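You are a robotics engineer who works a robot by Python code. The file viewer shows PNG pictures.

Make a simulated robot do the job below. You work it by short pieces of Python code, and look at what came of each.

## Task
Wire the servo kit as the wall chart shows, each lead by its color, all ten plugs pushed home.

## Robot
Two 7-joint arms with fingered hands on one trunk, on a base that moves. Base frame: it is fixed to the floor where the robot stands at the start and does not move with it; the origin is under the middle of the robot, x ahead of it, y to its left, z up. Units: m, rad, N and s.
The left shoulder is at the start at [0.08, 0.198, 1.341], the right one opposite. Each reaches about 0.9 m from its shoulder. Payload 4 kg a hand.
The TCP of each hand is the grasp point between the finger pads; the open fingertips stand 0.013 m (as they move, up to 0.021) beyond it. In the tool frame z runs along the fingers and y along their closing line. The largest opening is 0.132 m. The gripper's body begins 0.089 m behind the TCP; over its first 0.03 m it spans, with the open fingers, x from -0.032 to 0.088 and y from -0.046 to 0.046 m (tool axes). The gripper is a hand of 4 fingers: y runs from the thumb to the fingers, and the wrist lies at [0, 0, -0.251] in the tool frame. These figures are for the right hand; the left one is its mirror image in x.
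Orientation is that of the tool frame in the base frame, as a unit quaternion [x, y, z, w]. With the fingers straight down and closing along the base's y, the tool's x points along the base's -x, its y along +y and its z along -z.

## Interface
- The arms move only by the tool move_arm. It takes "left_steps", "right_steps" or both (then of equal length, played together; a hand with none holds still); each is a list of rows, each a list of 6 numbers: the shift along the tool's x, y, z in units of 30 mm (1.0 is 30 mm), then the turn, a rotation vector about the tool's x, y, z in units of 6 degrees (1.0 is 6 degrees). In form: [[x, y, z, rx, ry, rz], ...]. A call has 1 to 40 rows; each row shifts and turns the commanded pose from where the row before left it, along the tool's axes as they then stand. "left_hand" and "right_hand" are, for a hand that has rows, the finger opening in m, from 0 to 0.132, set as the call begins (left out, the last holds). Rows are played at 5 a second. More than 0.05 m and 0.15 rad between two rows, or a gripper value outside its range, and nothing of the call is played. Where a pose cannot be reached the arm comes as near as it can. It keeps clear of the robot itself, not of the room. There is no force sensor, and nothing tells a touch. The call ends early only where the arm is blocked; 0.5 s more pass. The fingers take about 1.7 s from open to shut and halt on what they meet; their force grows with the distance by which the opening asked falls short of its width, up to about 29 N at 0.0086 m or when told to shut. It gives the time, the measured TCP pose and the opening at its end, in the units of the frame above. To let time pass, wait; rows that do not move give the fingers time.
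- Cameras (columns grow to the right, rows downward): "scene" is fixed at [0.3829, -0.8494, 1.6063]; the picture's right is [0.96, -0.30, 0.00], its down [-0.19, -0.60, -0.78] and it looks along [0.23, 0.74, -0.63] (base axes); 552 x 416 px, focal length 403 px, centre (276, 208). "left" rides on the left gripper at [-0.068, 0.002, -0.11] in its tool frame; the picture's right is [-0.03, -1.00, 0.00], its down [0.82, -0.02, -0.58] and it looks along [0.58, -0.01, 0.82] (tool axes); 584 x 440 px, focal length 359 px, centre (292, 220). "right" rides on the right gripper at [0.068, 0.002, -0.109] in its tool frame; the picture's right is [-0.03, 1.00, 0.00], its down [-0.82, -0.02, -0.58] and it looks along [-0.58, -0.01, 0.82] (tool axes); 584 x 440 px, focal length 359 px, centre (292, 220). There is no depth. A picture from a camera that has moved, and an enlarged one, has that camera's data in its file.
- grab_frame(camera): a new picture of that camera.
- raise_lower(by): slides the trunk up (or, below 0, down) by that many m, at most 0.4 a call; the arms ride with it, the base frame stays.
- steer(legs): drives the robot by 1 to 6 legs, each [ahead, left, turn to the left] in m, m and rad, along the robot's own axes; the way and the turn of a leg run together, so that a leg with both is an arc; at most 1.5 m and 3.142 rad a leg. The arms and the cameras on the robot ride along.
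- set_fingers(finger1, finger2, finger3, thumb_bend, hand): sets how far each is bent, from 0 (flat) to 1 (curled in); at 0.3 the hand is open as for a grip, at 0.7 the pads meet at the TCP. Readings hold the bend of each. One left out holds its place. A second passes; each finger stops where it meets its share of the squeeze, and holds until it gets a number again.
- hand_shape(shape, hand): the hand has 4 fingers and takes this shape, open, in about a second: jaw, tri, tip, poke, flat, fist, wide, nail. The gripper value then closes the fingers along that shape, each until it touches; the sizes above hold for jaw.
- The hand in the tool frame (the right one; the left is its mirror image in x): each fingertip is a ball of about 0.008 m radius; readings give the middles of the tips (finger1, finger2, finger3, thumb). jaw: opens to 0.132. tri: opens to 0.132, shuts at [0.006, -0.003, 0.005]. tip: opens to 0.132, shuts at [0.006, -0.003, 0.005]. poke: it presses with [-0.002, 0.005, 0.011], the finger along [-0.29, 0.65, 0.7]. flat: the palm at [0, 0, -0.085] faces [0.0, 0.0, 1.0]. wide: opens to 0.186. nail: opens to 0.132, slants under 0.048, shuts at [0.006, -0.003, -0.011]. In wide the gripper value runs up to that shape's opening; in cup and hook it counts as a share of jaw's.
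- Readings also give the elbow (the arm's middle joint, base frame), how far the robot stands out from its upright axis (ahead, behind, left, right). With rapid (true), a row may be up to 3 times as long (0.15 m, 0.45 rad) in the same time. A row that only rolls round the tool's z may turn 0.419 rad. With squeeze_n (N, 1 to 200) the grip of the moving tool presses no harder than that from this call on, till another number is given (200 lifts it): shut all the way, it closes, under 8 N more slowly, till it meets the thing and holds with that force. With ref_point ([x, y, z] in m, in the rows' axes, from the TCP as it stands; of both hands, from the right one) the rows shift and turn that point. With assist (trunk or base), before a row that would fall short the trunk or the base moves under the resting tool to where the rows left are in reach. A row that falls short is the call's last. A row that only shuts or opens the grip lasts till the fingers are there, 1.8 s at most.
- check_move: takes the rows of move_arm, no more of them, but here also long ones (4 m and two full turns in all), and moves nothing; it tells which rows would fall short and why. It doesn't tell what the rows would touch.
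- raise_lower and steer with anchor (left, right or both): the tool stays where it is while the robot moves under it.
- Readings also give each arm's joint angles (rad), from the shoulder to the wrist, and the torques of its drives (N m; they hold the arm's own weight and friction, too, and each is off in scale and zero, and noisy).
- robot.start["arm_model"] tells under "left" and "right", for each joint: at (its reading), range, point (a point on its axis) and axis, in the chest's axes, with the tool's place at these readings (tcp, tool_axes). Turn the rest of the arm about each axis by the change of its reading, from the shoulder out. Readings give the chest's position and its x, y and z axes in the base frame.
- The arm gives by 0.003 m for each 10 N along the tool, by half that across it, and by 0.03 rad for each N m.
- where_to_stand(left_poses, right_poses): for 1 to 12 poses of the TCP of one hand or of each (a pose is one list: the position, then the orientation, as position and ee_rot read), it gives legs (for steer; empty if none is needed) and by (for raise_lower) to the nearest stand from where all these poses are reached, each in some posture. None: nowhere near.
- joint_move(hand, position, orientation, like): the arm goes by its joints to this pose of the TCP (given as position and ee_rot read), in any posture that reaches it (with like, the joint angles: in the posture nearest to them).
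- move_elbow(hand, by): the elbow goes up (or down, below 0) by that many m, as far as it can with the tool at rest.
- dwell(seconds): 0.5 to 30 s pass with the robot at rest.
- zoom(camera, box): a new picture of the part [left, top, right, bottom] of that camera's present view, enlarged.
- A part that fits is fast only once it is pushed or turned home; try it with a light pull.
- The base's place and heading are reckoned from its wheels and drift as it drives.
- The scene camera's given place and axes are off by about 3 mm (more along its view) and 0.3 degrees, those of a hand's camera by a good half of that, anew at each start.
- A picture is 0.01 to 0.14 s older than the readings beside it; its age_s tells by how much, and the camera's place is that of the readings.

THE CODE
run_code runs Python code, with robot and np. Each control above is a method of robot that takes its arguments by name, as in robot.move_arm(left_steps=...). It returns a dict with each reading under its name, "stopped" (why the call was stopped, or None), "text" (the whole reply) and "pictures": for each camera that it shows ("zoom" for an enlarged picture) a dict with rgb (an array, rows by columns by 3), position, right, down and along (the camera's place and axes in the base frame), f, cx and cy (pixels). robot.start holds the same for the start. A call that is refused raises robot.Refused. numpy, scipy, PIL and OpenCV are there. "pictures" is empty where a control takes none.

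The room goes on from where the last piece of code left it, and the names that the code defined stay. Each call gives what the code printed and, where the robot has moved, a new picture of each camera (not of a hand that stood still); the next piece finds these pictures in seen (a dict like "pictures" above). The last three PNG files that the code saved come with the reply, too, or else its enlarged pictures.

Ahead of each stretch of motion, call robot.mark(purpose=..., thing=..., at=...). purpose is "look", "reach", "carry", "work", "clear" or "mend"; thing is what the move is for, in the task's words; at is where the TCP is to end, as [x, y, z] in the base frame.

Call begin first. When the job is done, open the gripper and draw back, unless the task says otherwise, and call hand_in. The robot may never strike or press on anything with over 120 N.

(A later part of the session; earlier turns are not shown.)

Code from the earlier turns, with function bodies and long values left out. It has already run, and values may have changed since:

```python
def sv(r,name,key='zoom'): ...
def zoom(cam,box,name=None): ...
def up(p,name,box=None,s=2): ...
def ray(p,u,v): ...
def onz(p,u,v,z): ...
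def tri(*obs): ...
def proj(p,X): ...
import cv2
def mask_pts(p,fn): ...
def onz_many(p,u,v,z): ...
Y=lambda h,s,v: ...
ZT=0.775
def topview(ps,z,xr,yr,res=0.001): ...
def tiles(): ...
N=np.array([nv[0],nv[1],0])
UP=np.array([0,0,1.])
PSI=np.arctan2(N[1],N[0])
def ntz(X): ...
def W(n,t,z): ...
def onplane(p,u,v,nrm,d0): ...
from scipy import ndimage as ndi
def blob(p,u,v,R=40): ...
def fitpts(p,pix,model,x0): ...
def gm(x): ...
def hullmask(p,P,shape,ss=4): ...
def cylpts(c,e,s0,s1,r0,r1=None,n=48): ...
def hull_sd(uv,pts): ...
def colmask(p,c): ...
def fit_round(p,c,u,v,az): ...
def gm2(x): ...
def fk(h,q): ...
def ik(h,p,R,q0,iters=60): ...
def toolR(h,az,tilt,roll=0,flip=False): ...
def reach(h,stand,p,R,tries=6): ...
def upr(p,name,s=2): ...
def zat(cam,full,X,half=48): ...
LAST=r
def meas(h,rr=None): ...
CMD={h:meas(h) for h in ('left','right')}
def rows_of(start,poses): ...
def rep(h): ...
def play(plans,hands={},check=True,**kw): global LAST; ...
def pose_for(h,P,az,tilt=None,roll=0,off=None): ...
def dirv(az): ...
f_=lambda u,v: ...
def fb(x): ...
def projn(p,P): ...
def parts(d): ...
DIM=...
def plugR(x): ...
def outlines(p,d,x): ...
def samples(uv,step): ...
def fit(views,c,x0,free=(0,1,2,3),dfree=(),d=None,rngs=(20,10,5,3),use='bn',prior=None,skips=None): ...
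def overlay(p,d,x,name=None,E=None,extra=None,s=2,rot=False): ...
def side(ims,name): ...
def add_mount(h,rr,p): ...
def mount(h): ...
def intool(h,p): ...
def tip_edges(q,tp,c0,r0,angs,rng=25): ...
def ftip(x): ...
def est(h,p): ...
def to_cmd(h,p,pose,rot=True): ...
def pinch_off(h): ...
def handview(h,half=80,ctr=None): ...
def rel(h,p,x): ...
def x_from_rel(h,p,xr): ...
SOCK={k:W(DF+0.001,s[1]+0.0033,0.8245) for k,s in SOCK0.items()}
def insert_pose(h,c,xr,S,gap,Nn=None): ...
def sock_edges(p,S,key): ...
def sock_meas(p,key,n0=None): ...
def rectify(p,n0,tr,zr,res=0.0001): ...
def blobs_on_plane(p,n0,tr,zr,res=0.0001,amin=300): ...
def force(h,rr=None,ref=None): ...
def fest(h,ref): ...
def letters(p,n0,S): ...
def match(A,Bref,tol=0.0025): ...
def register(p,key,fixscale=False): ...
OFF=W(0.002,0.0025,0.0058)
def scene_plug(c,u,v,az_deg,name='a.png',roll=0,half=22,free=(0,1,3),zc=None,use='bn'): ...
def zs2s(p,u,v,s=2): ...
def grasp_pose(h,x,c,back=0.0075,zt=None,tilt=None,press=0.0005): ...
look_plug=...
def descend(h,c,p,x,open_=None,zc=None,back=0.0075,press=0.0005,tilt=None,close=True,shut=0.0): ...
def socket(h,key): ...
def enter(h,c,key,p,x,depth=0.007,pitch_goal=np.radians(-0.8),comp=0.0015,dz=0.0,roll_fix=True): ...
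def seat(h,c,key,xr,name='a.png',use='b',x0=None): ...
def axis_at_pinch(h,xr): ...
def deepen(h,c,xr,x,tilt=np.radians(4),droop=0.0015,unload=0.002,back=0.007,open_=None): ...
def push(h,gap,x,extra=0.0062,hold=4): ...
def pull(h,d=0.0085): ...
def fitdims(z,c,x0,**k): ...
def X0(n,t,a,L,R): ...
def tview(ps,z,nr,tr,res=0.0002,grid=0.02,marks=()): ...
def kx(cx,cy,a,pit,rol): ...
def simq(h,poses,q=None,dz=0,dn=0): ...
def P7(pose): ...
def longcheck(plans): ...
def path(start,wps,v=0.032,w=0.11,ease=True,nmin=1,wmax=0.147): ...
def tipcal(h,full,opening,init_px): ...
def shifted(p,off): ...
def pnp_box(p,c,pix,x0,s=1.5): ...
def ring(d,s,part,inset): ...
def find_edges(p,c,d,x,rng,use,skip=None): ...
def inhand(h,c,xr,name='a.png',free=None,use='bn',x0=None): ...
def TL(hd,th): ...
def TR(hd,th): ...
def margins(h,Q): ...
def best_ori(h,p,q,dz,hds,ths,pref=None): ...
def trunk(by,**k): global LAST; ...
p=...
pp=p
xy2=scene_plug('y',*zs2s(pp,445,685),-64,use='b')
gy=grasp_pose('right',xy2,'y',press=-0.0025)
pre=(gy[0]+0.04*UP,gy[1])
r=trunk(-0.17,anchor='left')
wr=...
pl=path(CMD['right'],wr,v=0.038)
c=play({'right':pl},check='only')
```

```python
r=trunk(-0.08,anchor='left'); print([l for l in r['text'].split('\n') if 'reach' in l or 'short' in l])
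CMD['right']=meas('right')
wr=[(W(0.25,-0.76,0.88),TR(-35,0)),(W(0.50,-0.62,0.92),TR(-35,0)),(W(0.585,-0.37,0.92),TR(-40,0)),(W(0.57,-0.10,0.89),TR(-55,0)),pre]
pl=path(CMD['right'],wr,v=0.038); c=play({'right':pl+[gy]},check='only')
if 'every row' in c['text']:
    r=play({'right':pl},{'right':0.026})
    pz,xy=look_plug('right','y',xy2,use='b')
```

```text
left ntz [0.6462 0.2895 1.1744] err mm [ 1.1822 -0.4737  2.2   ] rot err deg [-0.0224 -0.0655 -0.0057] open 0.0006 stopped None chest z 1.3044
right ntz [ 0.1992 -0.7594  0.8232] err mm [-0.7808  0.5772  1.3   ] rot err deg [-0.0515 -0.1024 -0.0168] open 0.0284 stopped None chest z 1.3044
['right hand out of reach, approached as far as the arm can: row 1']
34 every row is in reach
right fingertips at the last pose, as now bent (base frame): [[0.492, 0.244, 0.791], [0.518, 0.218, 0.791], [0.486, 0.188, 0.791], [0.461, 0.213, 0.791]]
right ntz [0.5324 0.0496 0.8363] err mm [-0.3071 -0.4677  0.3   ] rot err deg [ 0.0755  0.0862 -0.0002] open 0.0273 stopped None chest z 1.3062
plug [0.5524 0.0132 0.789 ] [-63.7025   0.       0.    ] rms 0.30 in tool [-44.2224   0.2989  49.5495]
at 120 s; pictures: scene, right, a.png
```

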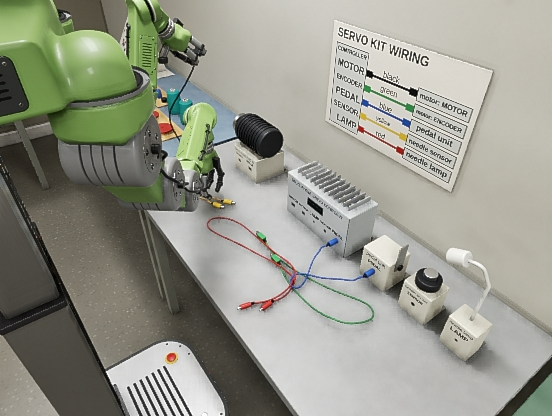

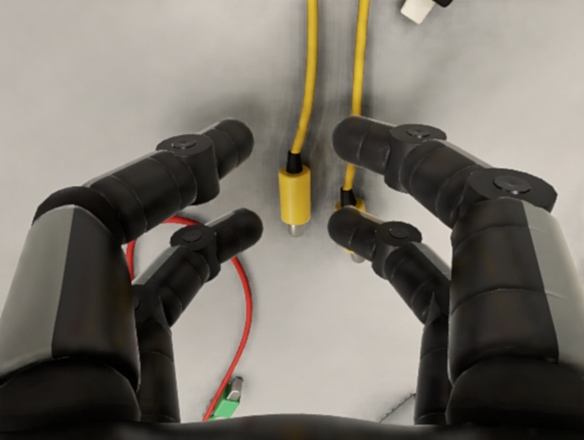

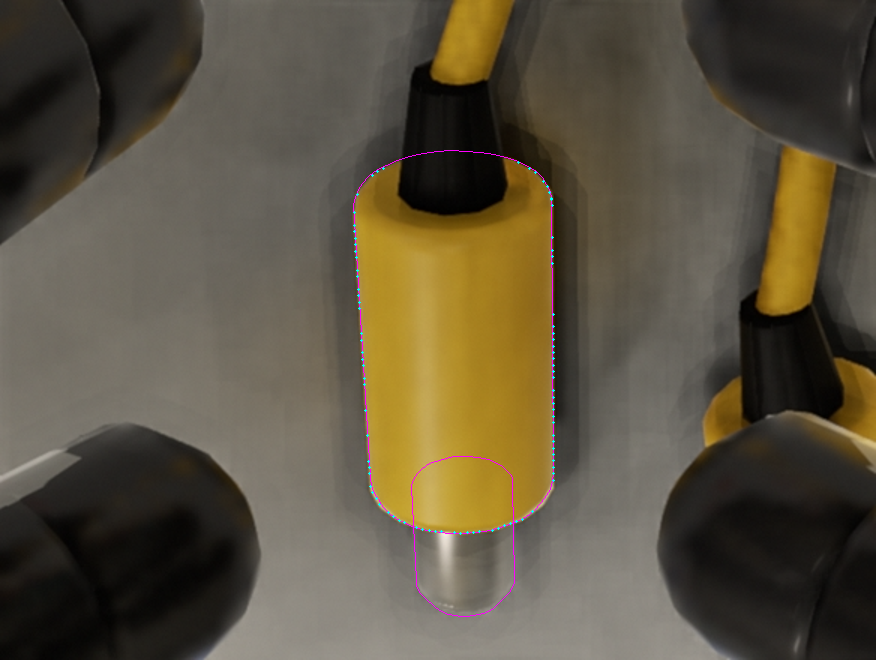

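```python
import inspect
def find_edges(p,c,d,x,rng,use,skip=None):
    img=cv2.GaussianBlur(np.asarray(p['rgb']).astype('float32'),(0,0),0.8); O=outlines(p,d,x); out={}
    size=np.ptp(O['b'],axis=0).max(); behind=(x[:3]-np.array(p['position']))@plugR(x)[:,0]>0
    for k in use:
        P,Nn=samples(O[k],max(2,size/60)); ok=np.ones(len(P),bool)
        for j in O:
            if j!=k and not (k=='b' and j=='n' and behind): ok&=hull_sd(O[j],P)>size*0.02
        ok&=(P[:,0]>rng+3)&(P[:,1]>rng+3)&(P[:,0]<img.shape[1]-rng-3)&(P[:,1]<img.shape[0]-rng-3)
        if skip is not None: ok&=~skip(P)
        P,Nn=P[ok],Nn[ok]
        if not len(P): continue
        o=np.arange(-rng-3,rng+3.01,.5); Q=P[:,None]+Nn[:,None]*o[None,:,None]
        C=cv2.remap(img,(Q[...,0]-.5).astype('float32'),(Q[...,1]-.5).astype('float32'),cv2.INTER_LINEAR)
        thr=5
        if k=='b' and c!='k':
            Rr,G,Bb=C[...,0],C[...,1],C[...,2]
            F={'b':Bb-Rr,'y':(Rr+G)/2-Bb,'r':Rr-G,'g':G-Rr}[c]; g=-(F[:,2:]-F[:,:-2]); thr=3.5
        elif c=='k':
            F=C.mean(2); g=(F[:,2:]-F[:,:-2])*(1 if k=='b' else -1); thr=4
        else:
            g=np.linalg.norm(C[:,2:]-C[:,:-2],axis=2)
        g=ndi.gaussian_filter1d(g,1.5,axis=1); oo=o[1:-1]
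        pk=np.zeros_like(g,bool); pk[:,1:-1]=(g[:,1:-1]>=g[:,:-2])&(g[:,1:-1]>=g[:,2:])
        gw=g*pk*np.exp(-.5*(oo/(rng*1.0))**2); gw[:,:3]=0; gw[:,-3:]=0
        i=gw.argmax(1).clip(1,len(oo)-2); ar=np.arange(len(P)); a,b,c_=g[ar,i-1],g[ar,i],g[ar,i+1]
        den=a-2*b+c_; sub=np.where(den<-1e-6,.5*(a-c_)/np.minimum(den,-1e-6),0).clip(-1,1)
        good=(b>thr)&(gw.max(1)>0)
        out[k]=(P+Nn*(oo[i]+.5*sub)[:,None])[good]
    return out
xy,_=fit([pz],'y',xy,free=(0,1,2,3),rngs=(5,3)); print(ntz(xy[:3]),fit.rms)
def pick(h,c,p,x,shut,zc=None,back=0.0075,press=-0.001,thing=None,via=None):
    d=DIM[c]; zc=zc or (d['R']+.0001 if 'R' in d else d['h']/2)
    g=to_cmd(h,p,grasp_pose(h,x,c,back=back,zt=x[2]-zc,press=press),rot=False)
    if thing: robot.mark(purpose='reach',thing=thing,at=[float(a) for a in g[0]])
    tq=LAST[h+'_joint torques']
    play({h:path(CMD[h],[(g[0]+0.02*UP,g[1]),g],v=0.013,w=0.05)}); print('force',fest(h,tq))
    play({h:[g]*4},{h:shut}); print('force',fest(h,tq),LAST[h+'_fingertips'])
    return inhand(h,c,None,x0=x)
pz,xy,xrel=pick('right','y',pz,xy,0.006,thing='plug of the yellow lead'); print(axis_at_pinch('right',xrel))
```

```text
[0.5524 0.0132 0.789 ] 0.35548911891197577
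right ntz [0.534  0.0446 0.795 ] err mm [-0.9502 -0.4443  2.382 ] rot err deg [-0.1616 -0.0112  0.0165] open 0.0277 stopped None chest z 1.3063
force [ 0.4216  1.164  -4.12  ]
right ntz [0.5341 0.0451 0.7934] err mm [-0.8878  0.0618  0.782 ] rot err deg [-0.1616 -0.0112  0.0165] open 0.0166 stopped None chest z 1.3062
force [-0.0949  0.0098 -0.2625] [[0.0177, 0.0069, 0.0005], [-0.0183, 0.0127, 0.0027], [-0.0182, -0.0131, 0.0031], [0.0178, -0.0075, 0.0023]]
plug ntz [0.5517 0.0141 0.7888] yaw/pitch/roll [-61.0651   3.3835   0.    ] rms 0.29 in tool [-38.628    0.6829   4.9194] [-0.9969  0.0477  0.0626]
(array([-0.018 , -0.0003,  0.0036]), np.float64(0.020692188942008728))
at 123 s; pictures: scene, right, a.png
```

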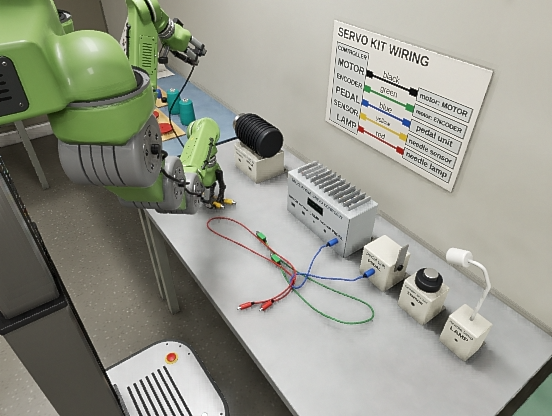

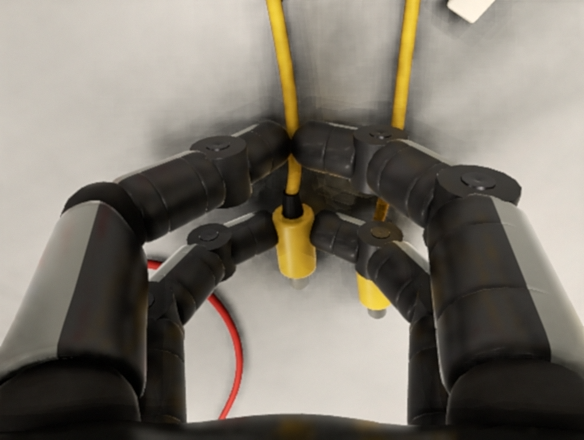

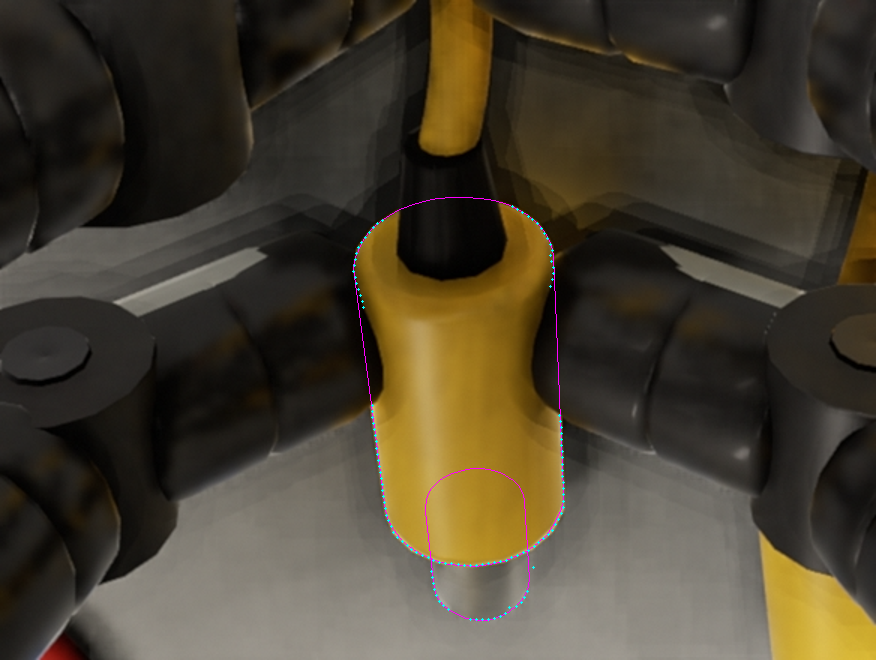

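```python
p0,R0=CMD['right']
ip=insert_pose('right','y',xrel,SOCK['SEN'],0.0117+0.014); ip=(ip[0]+0.002*UP,ip[1])
pl=[CMD['right']]+path(CMD['right'],[(p0+0.025*UP,R0),(W(0.555,-0.08,0.885),TR(-60,0)),(W(0.565,-0.33,0.915),TR(-52,0)),(W(0.585,-0.55,0.885),TR(-25,2)),(W(0.625,-0.617,0.84),ip[1]),ip],v=0.028)
c=play({'right':pl},check='only')
if 'every row' in c['text']:
    robot.mark(purpose='carry',thing='plug of the yellow lead',at=[float(x) for x in ip[0]])
    r=play({'right':pl},{'right':0.0})
    pz,xy,xrel=inhand('right','y',xrel)
    print(r['right_fingertips'],axis_at_pinch('right',xrel))
    S=socket('right','SEN'); print(ntz(S-xy[:3]-plugR(xy)[:,0]*0.01175)*1000); up(seen['right'],'c.png',s=1)
```

```text
33 every row is in reach
right fingertips at the last pose, as now bent (base frame): [[0.797, -0.379, 0.827], [0.83, -0.365, 0.828], [0.837, -0.389, 0.828], [0.801, -0.394, 0.826]]
right ntz [ 0.655  -0.6203  0.8267] err mm [-0.7417 -1.061  -1.9876] rot err deg [ 0.0209  0.2407 -0.2009] open 0.0163 stopped None chest z 1.3081
plug ntz [ 0.6925 -0.6215  0.8245] yaw/pitch/roll [-0.5066  0.0129 -0.1004] rms 0.32 in tool [-39.3538   0.5649   5.5857] [-0.997   0.0441  0.0631]
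[[0.0177, 0.0069, 0.0005], [-0.0179, 0.0125, 0.0022], [-0.0182, -0.0131, 0.0031], [0.0194, -0.0079, 0.0022]] (array([-0.018 , -0.0004,  0.0042]), np.float64(0.021417447760073084))
SEN socket [ 0.7216 -0.6214  0.8234] size [10.0762  9.9384] letters 6 of 6 k 1.0091 k_disc 1.0045 res 0.02874274473554016
[17.2954  0.1608 -1.0835]
at 130 s; pictures: scene, right, a.png, c.png
```

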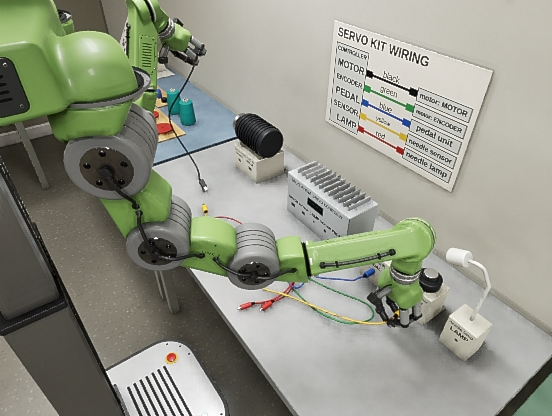

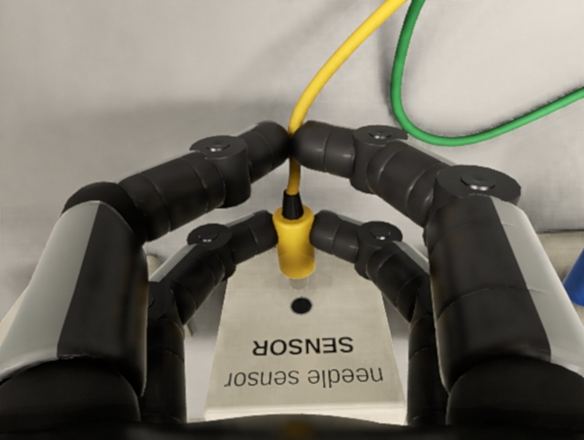

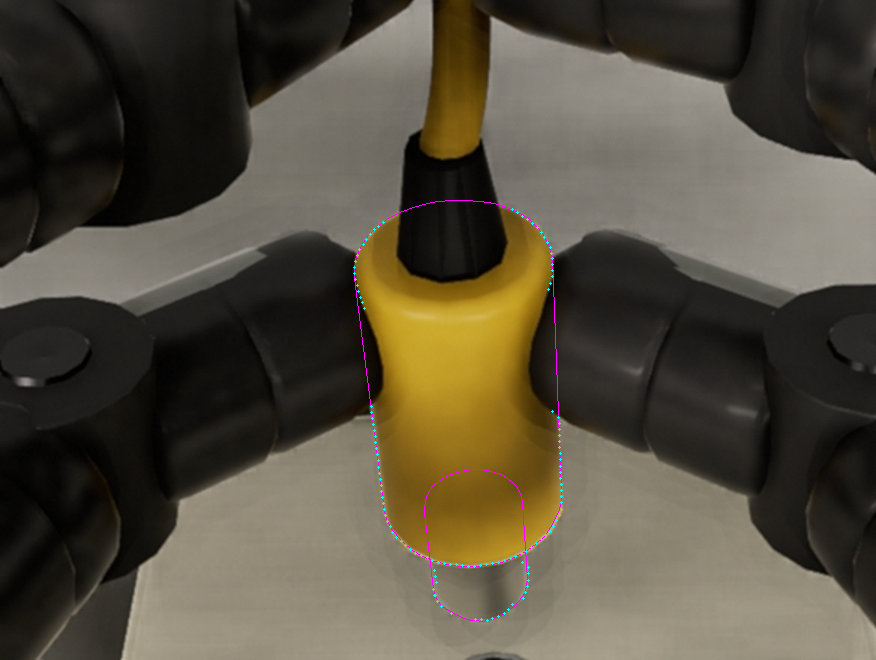

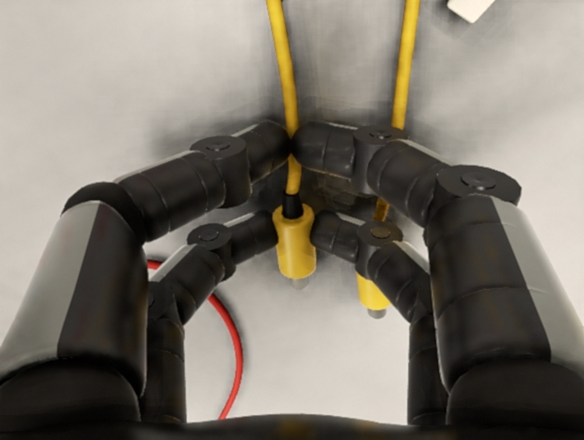

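```python
tq0=LAST['right_joint torques']
pl=enter('right','y','SEN',pz,xy,depth=0.006)
robot.mark(purpose='work',thing='yellow plug into the needle sensor',at=[float(x) for x in pl[-1][0]+0.01*N])
r=play({'right':pl})
pz,xy,xrel=seat('right','y','SEN',xrel)
```

```text
turn deg [-0.0071 -0.8129  0.5066] lat mm [-0.      0.1608 -1.0835] dist 0.017295388877722882
right ntz [ 0.6783 -0.6202  0.8272] err mm [-2.1484 -0.6007  0.325 ] rot err deg [-0.1671  0.1495  0.113 ] open 0.0159 stopped None chest z 1.3063
plug ntz [ 0.7135 -0.6196  0.8258] yaw/pitch/roll [-0.3972 -0.2281 -0.0877] rms 0.30 in tool [-38.8287  -0.2246   5.8165] [-0.9968  0.033   0.0722]
socket [ 0.7201 -0.6197  0.8254] letters 6 err 0.07; socket-plug mm [ 6.5911 -0.1489 -0.4626]; GAP on axis 6.06 mm; force [4.4144 0.7012 1.1667] tips [ 10.7   3.1 -12.8   4.1]
at 132 s; pictures: scene, right, a.png
```

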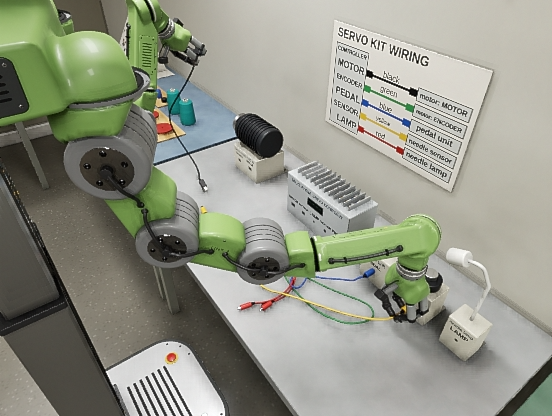

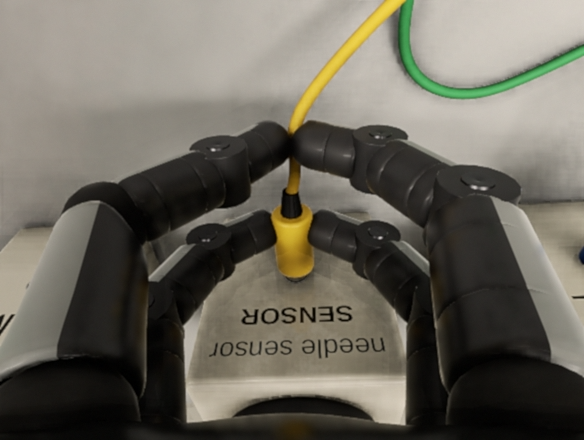

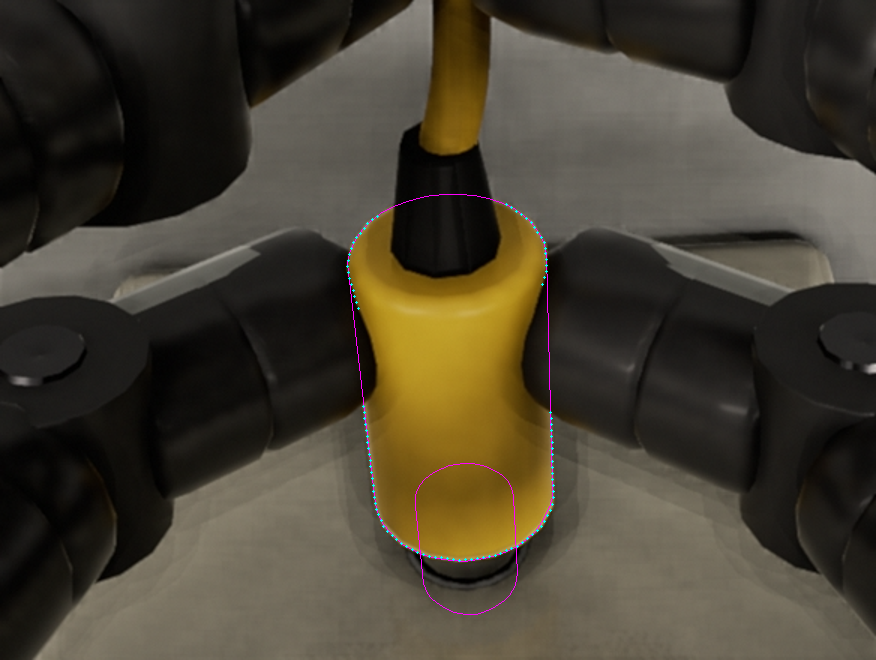

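```python
r=push('right',seat.gap,xy,extra=0.0046,hold=0)
pz,xy,xrel=seat('right','y','SEN',xrel)
```

```text
right ntz [ 0.6837 -0.6202  0.8272] err mm [-7.4338 -0.4111  0.325 ] rot err deg [-0.1467  0.2622  0.1136] open 0.0148 stopped None chest z 1.3068
plug ntz [ 0.7209 -0.6214  0.8243] yaw/pitch/roll [ 0.1029 -0.2034 -0.1995] rms 0.39 in tool [-38.4104  -0.0433   5.6676] [-0.9966  0.0409  0.0717]
socket [ 0.7213 -0.6214  0.8238] letters 6 err 0.03; socket-plug mm [ 0.3964 -0.0196 -0.4478]; GAP on axis -0.09 mm; force [12.0759  0.2753 -0.2326] tips [ 10.7   3.1 -12.8   4.1]
at 133 s; pictures: scene, right, a.png
```

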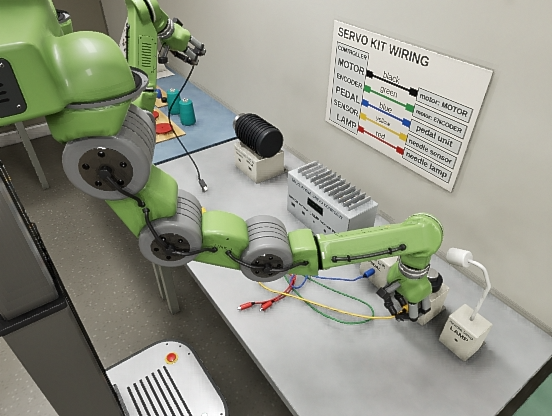

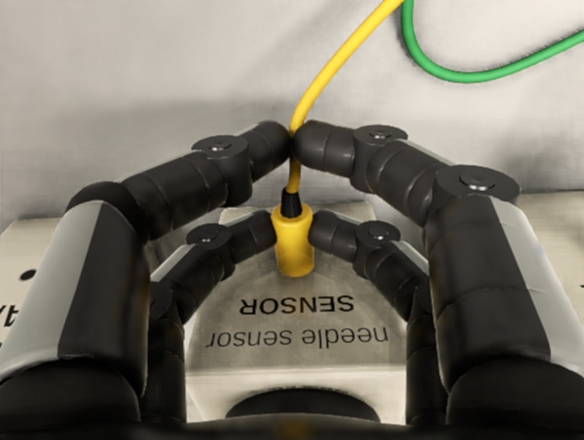

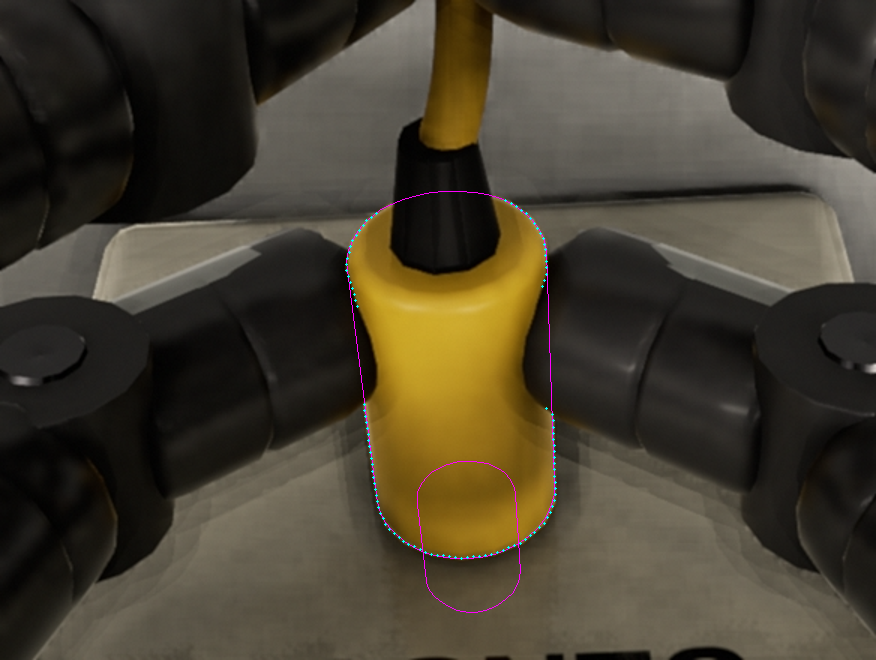

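```python
def press_pull(h,more,d):
    p0,R0=CMD[h]; a=p0+N*more
    return play({h:[(a,R0),(a,R0)]+[(a-N*d*f,R0) for f in (.4,.75,1)]})
r=press_pull('right',0.0015,0.0095)
pz,xy,xrel=seat('right','y','SEN',xrel)
pp=zoom('scene',[180,170,330,320]); up(pp,'b.png')
```

```text
right ntz [ 0.6848 -0.6202  0.8277] err mm [ 1.6098 -0.4409  0.825 ] rot err deg [-0.2166 -0.0744  0.3384] open 0.0148 stopped None chest z 1.3067
plug ntz [ 0.7204 -0.6205  0.8238] yaw/pitch/roll [-0.2505  1.3106 -0.252 ] rms 0.39 in tool [-39.1909  -0.1662   6.7424] [-0.9943  0.0323  0.1019]
socket [ 0.7207 -0.6206  0.8231] letters 6 err 0.02; socket-plug mm [ 0.2671 -0.1411 -0.6793]; GAP on axis -0.37 mm; force [-3.527   0.77    2.9255] tips [ 10.7   3.1 -12.8   4.1]
at 136 s; pictures: scene, a.png, b.png
```

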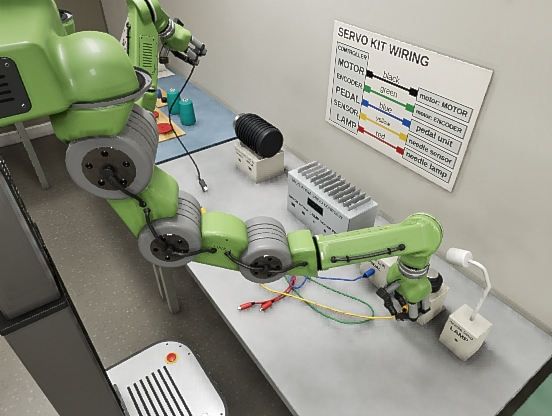

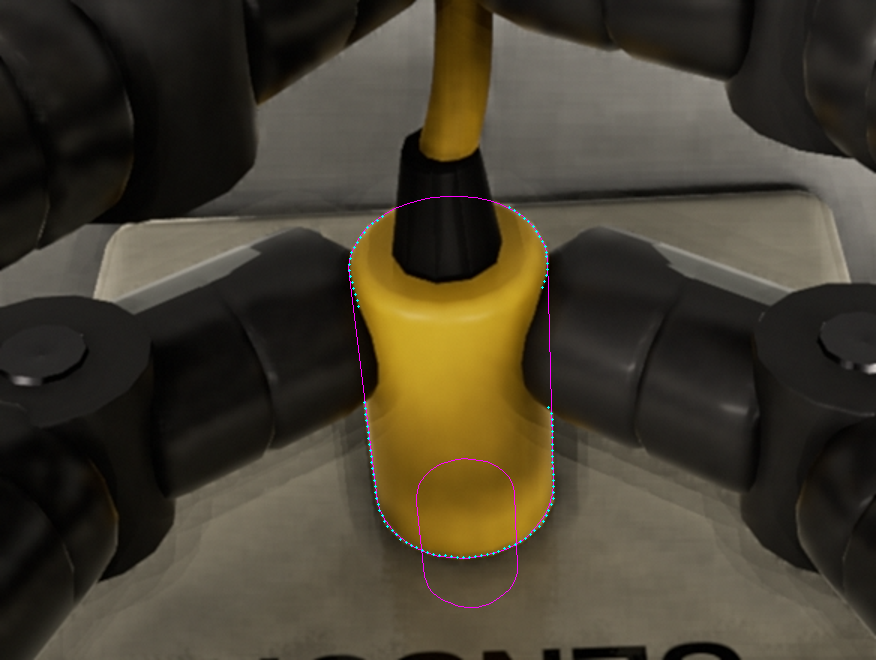

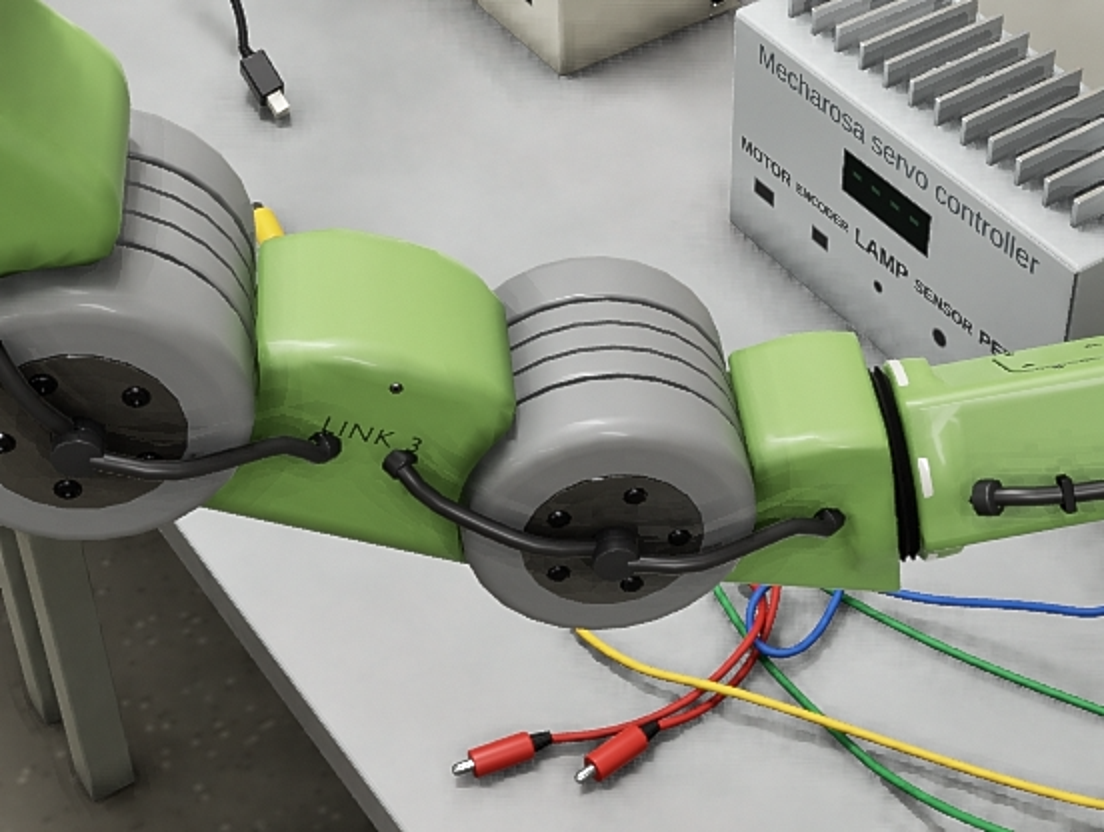

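```python
p=zoom('scene',[190,198,222,222]); up(p,'b.png',s=1.3)
A=onz(pp,266/2,222/2,ZT+.008); print(ntz(A))
xy1=np.r_[A+OFF+dirv(PSI+np.radians(85))*0.008,PSI+np.radians(85),0,0]
def release_rows(h):
    p0,R0=CMD[h]; return [(p0+0.0015*N,R0),(p0+0.0015*N+0.002*UP,R0)],(p0+0.035*UP-0.012*N,R0)
gy=grasp_pose('right',xy1,'y',press=-0.001); pre=(gy[0]+0.048*UP,gy[1])
rr_,upw=release_rows('right')
pl=rr_+path(rr_[-1],[upw,(W(0.60,-0.48,0.90),TR(15,0)),(W(0.575,-0.25,0.90),TR(50,0)),(W(0.52,-0.07,0.87),TR(78,0)),pre],v=0.036)
c=play({'right':pl+[gy]},check='only')
if 'every row' in c['text']:
    robot.mark(purpose='reach',thing='second plug of the yellow lead',at=[float(x) for x in pre[0]])
    r=play({'right':pl},{'right':0.027})
```

```text
[0.4925 0.0304 0.783 ]
26 every row is in reach
right fingertips at the last pose, as now bent (base frame): [[0.462, 0.138, 0.794], [0.45, 0.172, 0.792], [0.474, 0.178, 0.791], [0.477, 0.141, 0.793]]
right ntz [0.4902 0.003  0.8437] err mm [-1.5256  0.8479  1.2   ] rot err deg [-0.0656 -0.3176 -0.0101] open 0.0264 stopped None chest z 1.3095
at 142 s; pictures: scene, right, b.png
```

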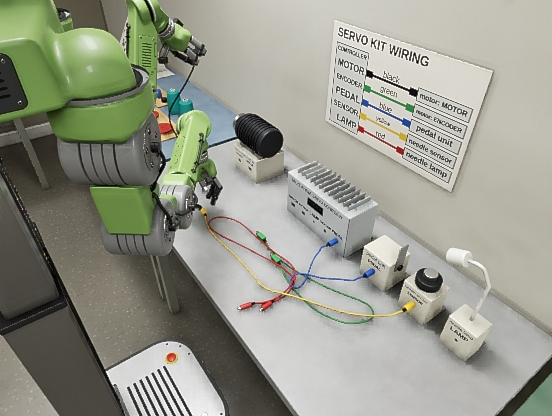

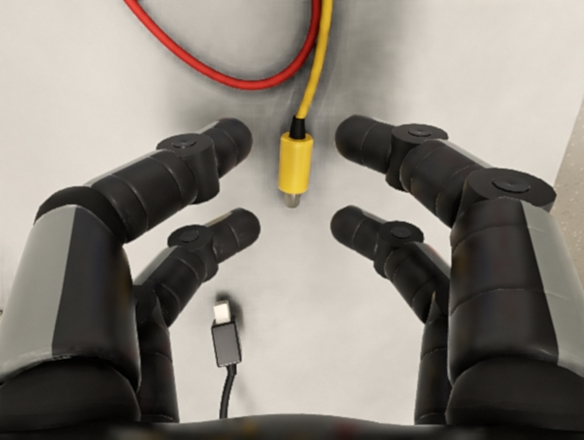

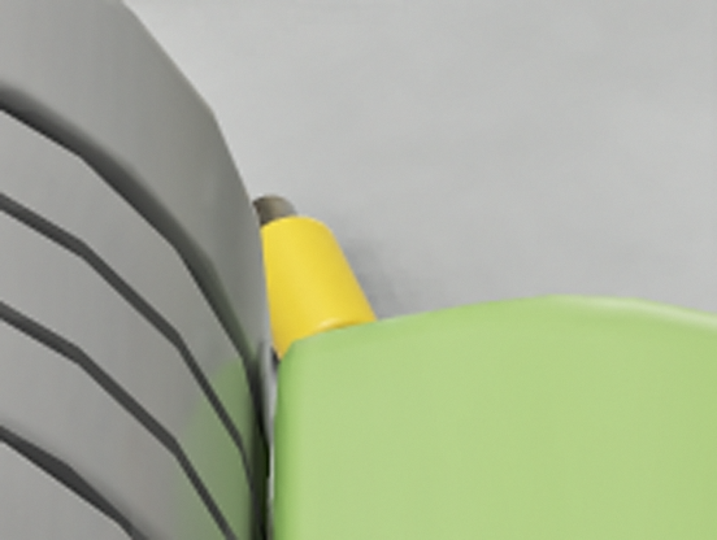

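```python
f=seen['right']; A=onz(f,293,192,0.7885); xy1=np.r_[A,PSI+np.radians(81),0,0]
pz,xy=look_plug('right','y',xy1,use='bn',rngs=(20,10,5,3))
def tipmarks(h,g,op):
    return [tuple(ntz(g[0]+g[1]@np.array([sx*.018,sy*(op/2+.008),.005]))[:2])+(0.008,) for sx in (1,-1) for sy in (1,-1)]
g=grasp_pose('right',xy,'y',back=0.0075)
tview([f],xy[2]-0.005,(0.43,0.56),(-0.06,0.07),marks=tipmarks('right',g,0.026)).save('b.png')
```

```text
plug [0.4931 0.0308 0.7879] [79.4679  0.      0.    ] rms 0.33 in tool [-29.587   -0.8836  56.6466]
at 142 s; pictures: a.png, b.png
```

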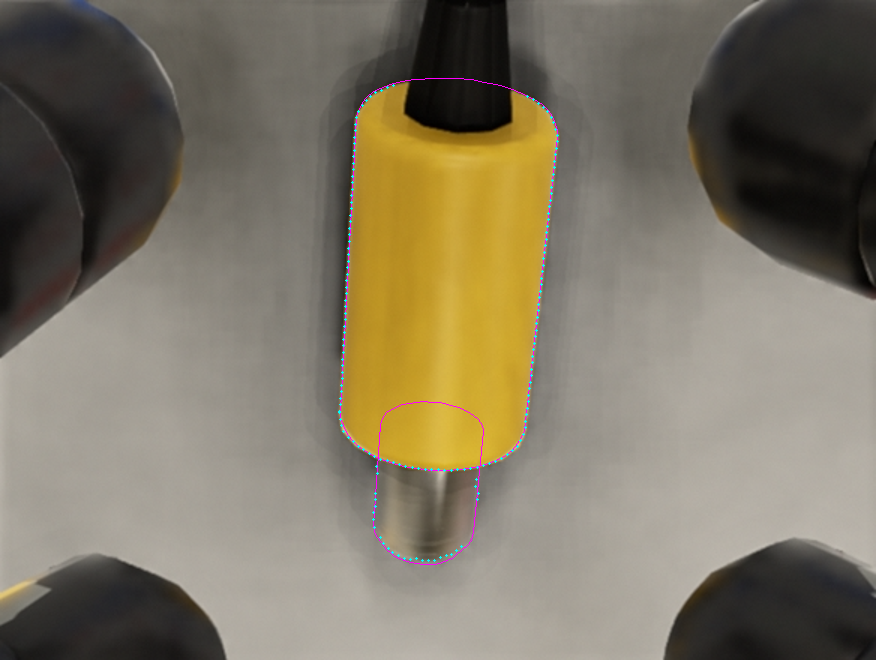

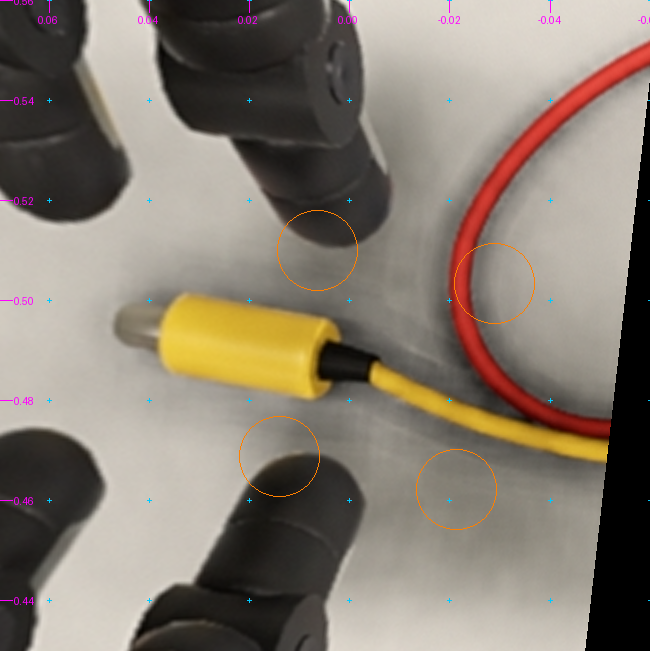

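```python
e=dirv(xy[3])
g=to_cmd('right',pz,grasp_pose('right',xy,'y',back=0.009,zt=xy[2]-0.008,press=-0.001),rot=False)
robot.mark(purpose='reach',thing='second plug of the yellow lead',at=[float(a) for a in g[0]])
tq=LAST['right_joint torques']
pl=path(CMD['right'],[(g[0]+0.02*UP+0.017*e,g[1]),(g[0]+0.003*UP+0.017*e,g[1])],v=0.013,w=0.05)+[(g[0]+0.002*UP+s*e,g[1]) for s in (0.012,0.006,0.001)]+[g]
play({'right':pl}); print(fest('right',tq))
```

```text
right ntz [ 0.4885 -0.0046  0.7937] err mm [-0.3161  0.4208  1.7933] rot err deg [ 0.1748 -0.2959  0.2239] open 0.0269 stopped None chest z 1.3096
[ 0.921  -1.0495 -5.0881]
at 144 s; pictures: scene, right
```

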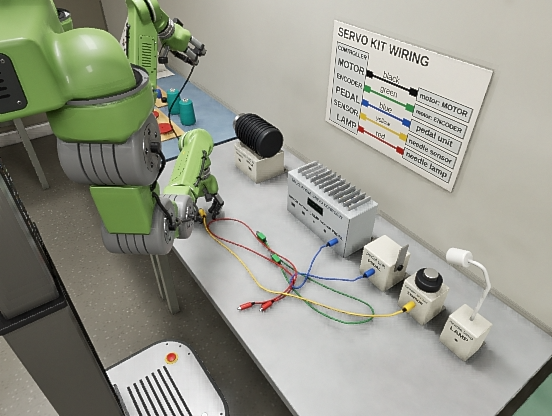

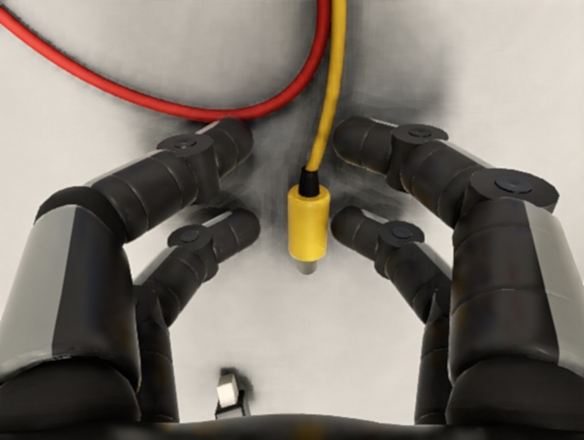

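```python
p0,R0=CMD['right']; a=(p0+R0[:,1]*0.002-e*0.003,R0)
play({'right':[a]*4},{'right':0.005}); print(fest('right',tq),LAST['right_fingertips'])
pz,xy,xrel=inhand('right','y',(np.array([-0.038,0.001,0.0055]),np.array([[-1,0,0],[0,1,0],[0,0,-1.]]))); print(axis_at_pinch('right',xrel))
```

```text
right ntz [ 0.4846 -0.0075  0.7935] err mm [-1.7175  0.0886  1.5933] rot err deg [-0.0225 -0.4125  0.2239] open 0.0147 stopped None chest z 1.3094
[-0.0388 -0.1814 -1.07  ] [[0.0178, 0.0083, 0.0015], [-0.0176, 0.0111, 0.0024], [-0.017, -0.0126, 0.0025], [0.0183, -0.0078, 0.0025]]
plug ntz [0.4902 0.0223 0.7888] yaw/pitch/roll [80.9291  1.7691 -0.3112] rms 0.22 in tool [-32.428   -0.3511   5.4319] [-0.9991  0.022   0.0356]
(array([-0.018 , -0.0007,  0.0049]), np.float64(0.014440699146662258))
at 145 s; pictures: scene, right, a.png
```

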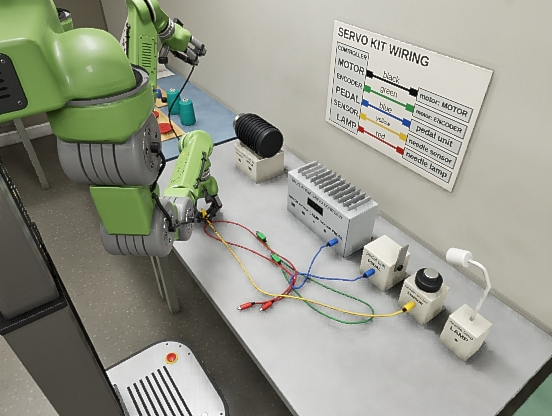

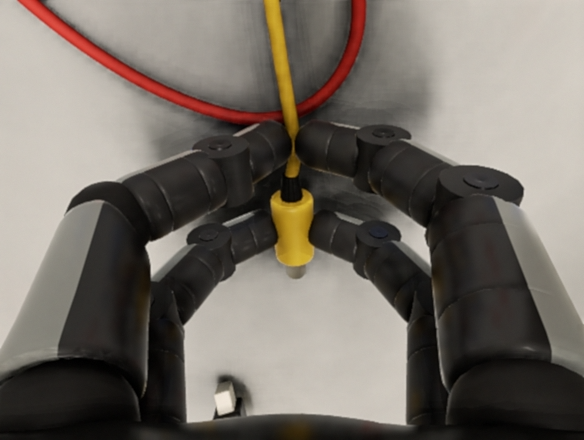

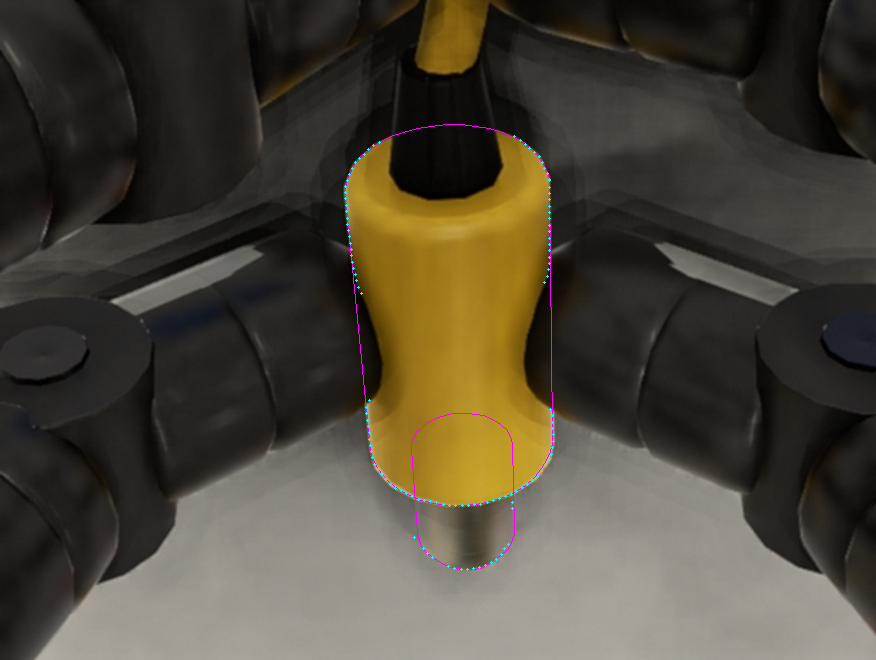

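```python
p0,R0=CMD['right']
ip=insert_pose('right','y',xrel,SOCK['cSEN'],0.0117+0.014); ip=(ip[0]+0.001*UP,ip[1])
pl=path(CMD['right'],[(p0+0.03*UP,R0),(W(0.54,-0.09,0.895),TR(62,0)),(W(0.59,-0.22,0.895),TR(25,1)),(W(0.63,-0.292,0.85),ip[1]),ip],v=0.028)
c=play({'right':pl},check='only')
if 'every row' in c['text']:
    robot.mark(purpose='carry',thing='second plug of the yellow lead',at=[float(x) for x in ip[0]])
    r=play({'right':pl},{'right':0.0})
    pz,xy,xrel=inhand('right','y',xrel)
    print(r['right_fingertips'],axis_at_pinch('right',xrel))
    S=socket('right','cSEN'); print(ntz(S-xy[:3]-plugR(xy)[:,0]*0.01175)*1000)
```

```text
20 every row is in reach
right fingertips at the last pose, as now bent (base frame): [[0.702, -0.073, 0.829], [0.736, -0.059, 0.828], [0.743, -0.083, 0.828], [0.707, -0.089, 0.828]]
right ntz [ 0.6615 -0.2991  0.8307] err mm [-0.5131  0.5162  1.2277] rot err deg [-0.1596  0.2157  0.3023] open 0.0145 stopped None chest z 1.3099
plug ntz [ 0.6908 -0.2992  0.8252] yaw/pitch/roll [ 0.4096  0.6371 -0.1731] rms 0.28 in tool [-32.8384  -0.271    6.4105] [-0.9986  0.0261  0.0469]
[[0.0178, 0.0083, 0.0015], [-0.0186, 0.0108, 0.0023], [-0.017, -0.0126, 0.0025], [0.0183, -0.0078, 0.0025]] (array([-0.018 , -0.0007,  0.0057]), np.float64(0.014859874057388455))
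cSEN socket [ 0.7202 -0.3007  0.824 ] size [10.0671  9.9433] letters 8 of 8 k 0.9996 k_disc 0.9950 res 0.06589861622205602
[17.6609 -1.6536 -1.0357]
at 149 s; pictures: scene, right, a.png
```

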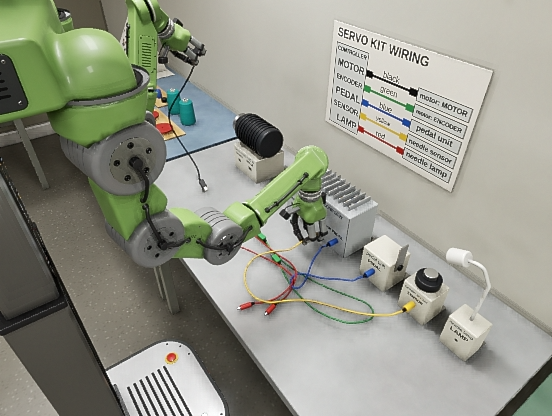

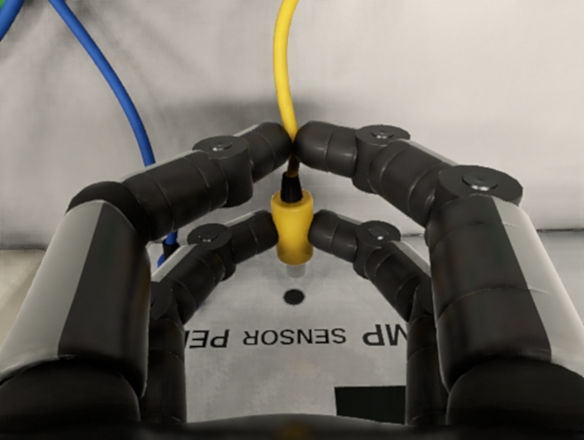

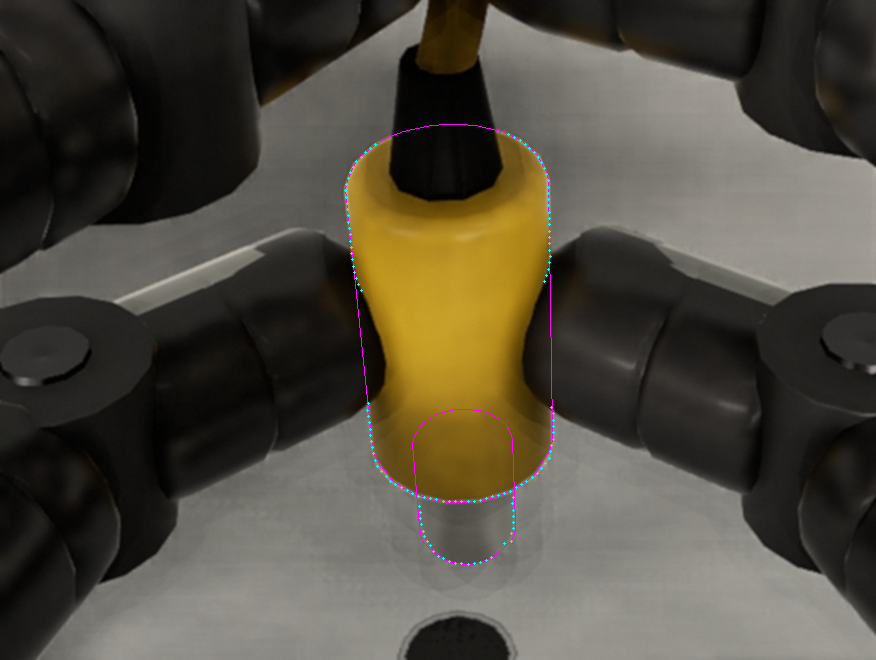

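```python
tq0=LAST['right_joint torques']
pl=enter('right','y','cSEN',pz,xy,depth=0.006,pitch_goal=np.radians(-1.3))
robot.mark(purpose='work',thing='yellow plug into controller SENSOR',at=[float(x) for x in pl[-1][0]+0.01*N])
r=play({'right':pl})
pz,xy,xrel=seat('right','y','cSEN',xrel)
if 0.003<seat.gap<0.0085 and fest('right',tq0)[0]<8:
    r=push('right',seat.gap,xy,extra=0.0055,hold=0)
    pz,xy,xrel=seat('right','y','cSEN',xrel,name='b.png')
```

```text
turn deg [ 0.0093 -1.9371 -0.4096] lat mm [-0.     -1.6536 -1.0357] dist 0.01766086858455314
right ntz [ 0.6834 -0.3001  0.8284] err mm [-3.6407  0.8128  1.48  ] rot err deg [0.0728 0.1363 0.1345] open 0.0144 stopped None chest z 1.3097
plug ntz [ 0.7142 -0.3013  0.8253] yaw/pitch/roll [-0.2886 -2.1991 -0.1025] rms 0.35 in tool [-32.3659  -0.442    6.1148] [-0.9992  0.0248  0.0328]
socket [ 0.7201 -0.3013  0.8251] letters 7 err 0.06; socket-plug mm [ 5.9105 -0.0061 -0.1986]; GAP on axis 5.38 mm; force [6.7498 0.3175 0.0679] tips [ 10.8   2.3 -12.4   3.4]
right ntz [ 0.6914 -0.2996  0.828 ] err mm [-6.5529  1.4636  0.5359] rot err deg [0.0966 0.2485 0.0218] open 0.0144 stopped None chest z 1.31
plug ntz [ 0.7199 -0.3005  0.8254] yaw/pitch/roll [-0.2569 -1.387  -0.0328] rms 0.25 in tool [-31.7085  -0.5167   6.0614] [-0.9988  0.0272  0.0418]
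socket [ 0.7199 -0.3005  0.8254] letters 6 err 0.12; socket-plug mm [ 0.0197  0.0165 -0.0846]; GAP on axis -0.13 mm; force [17.9304  0.5927 -2.2529] tips [ 10.8   2.3 -12.3   2.6]
at 152 s; pictures: scene, right, a.png, b.png
```

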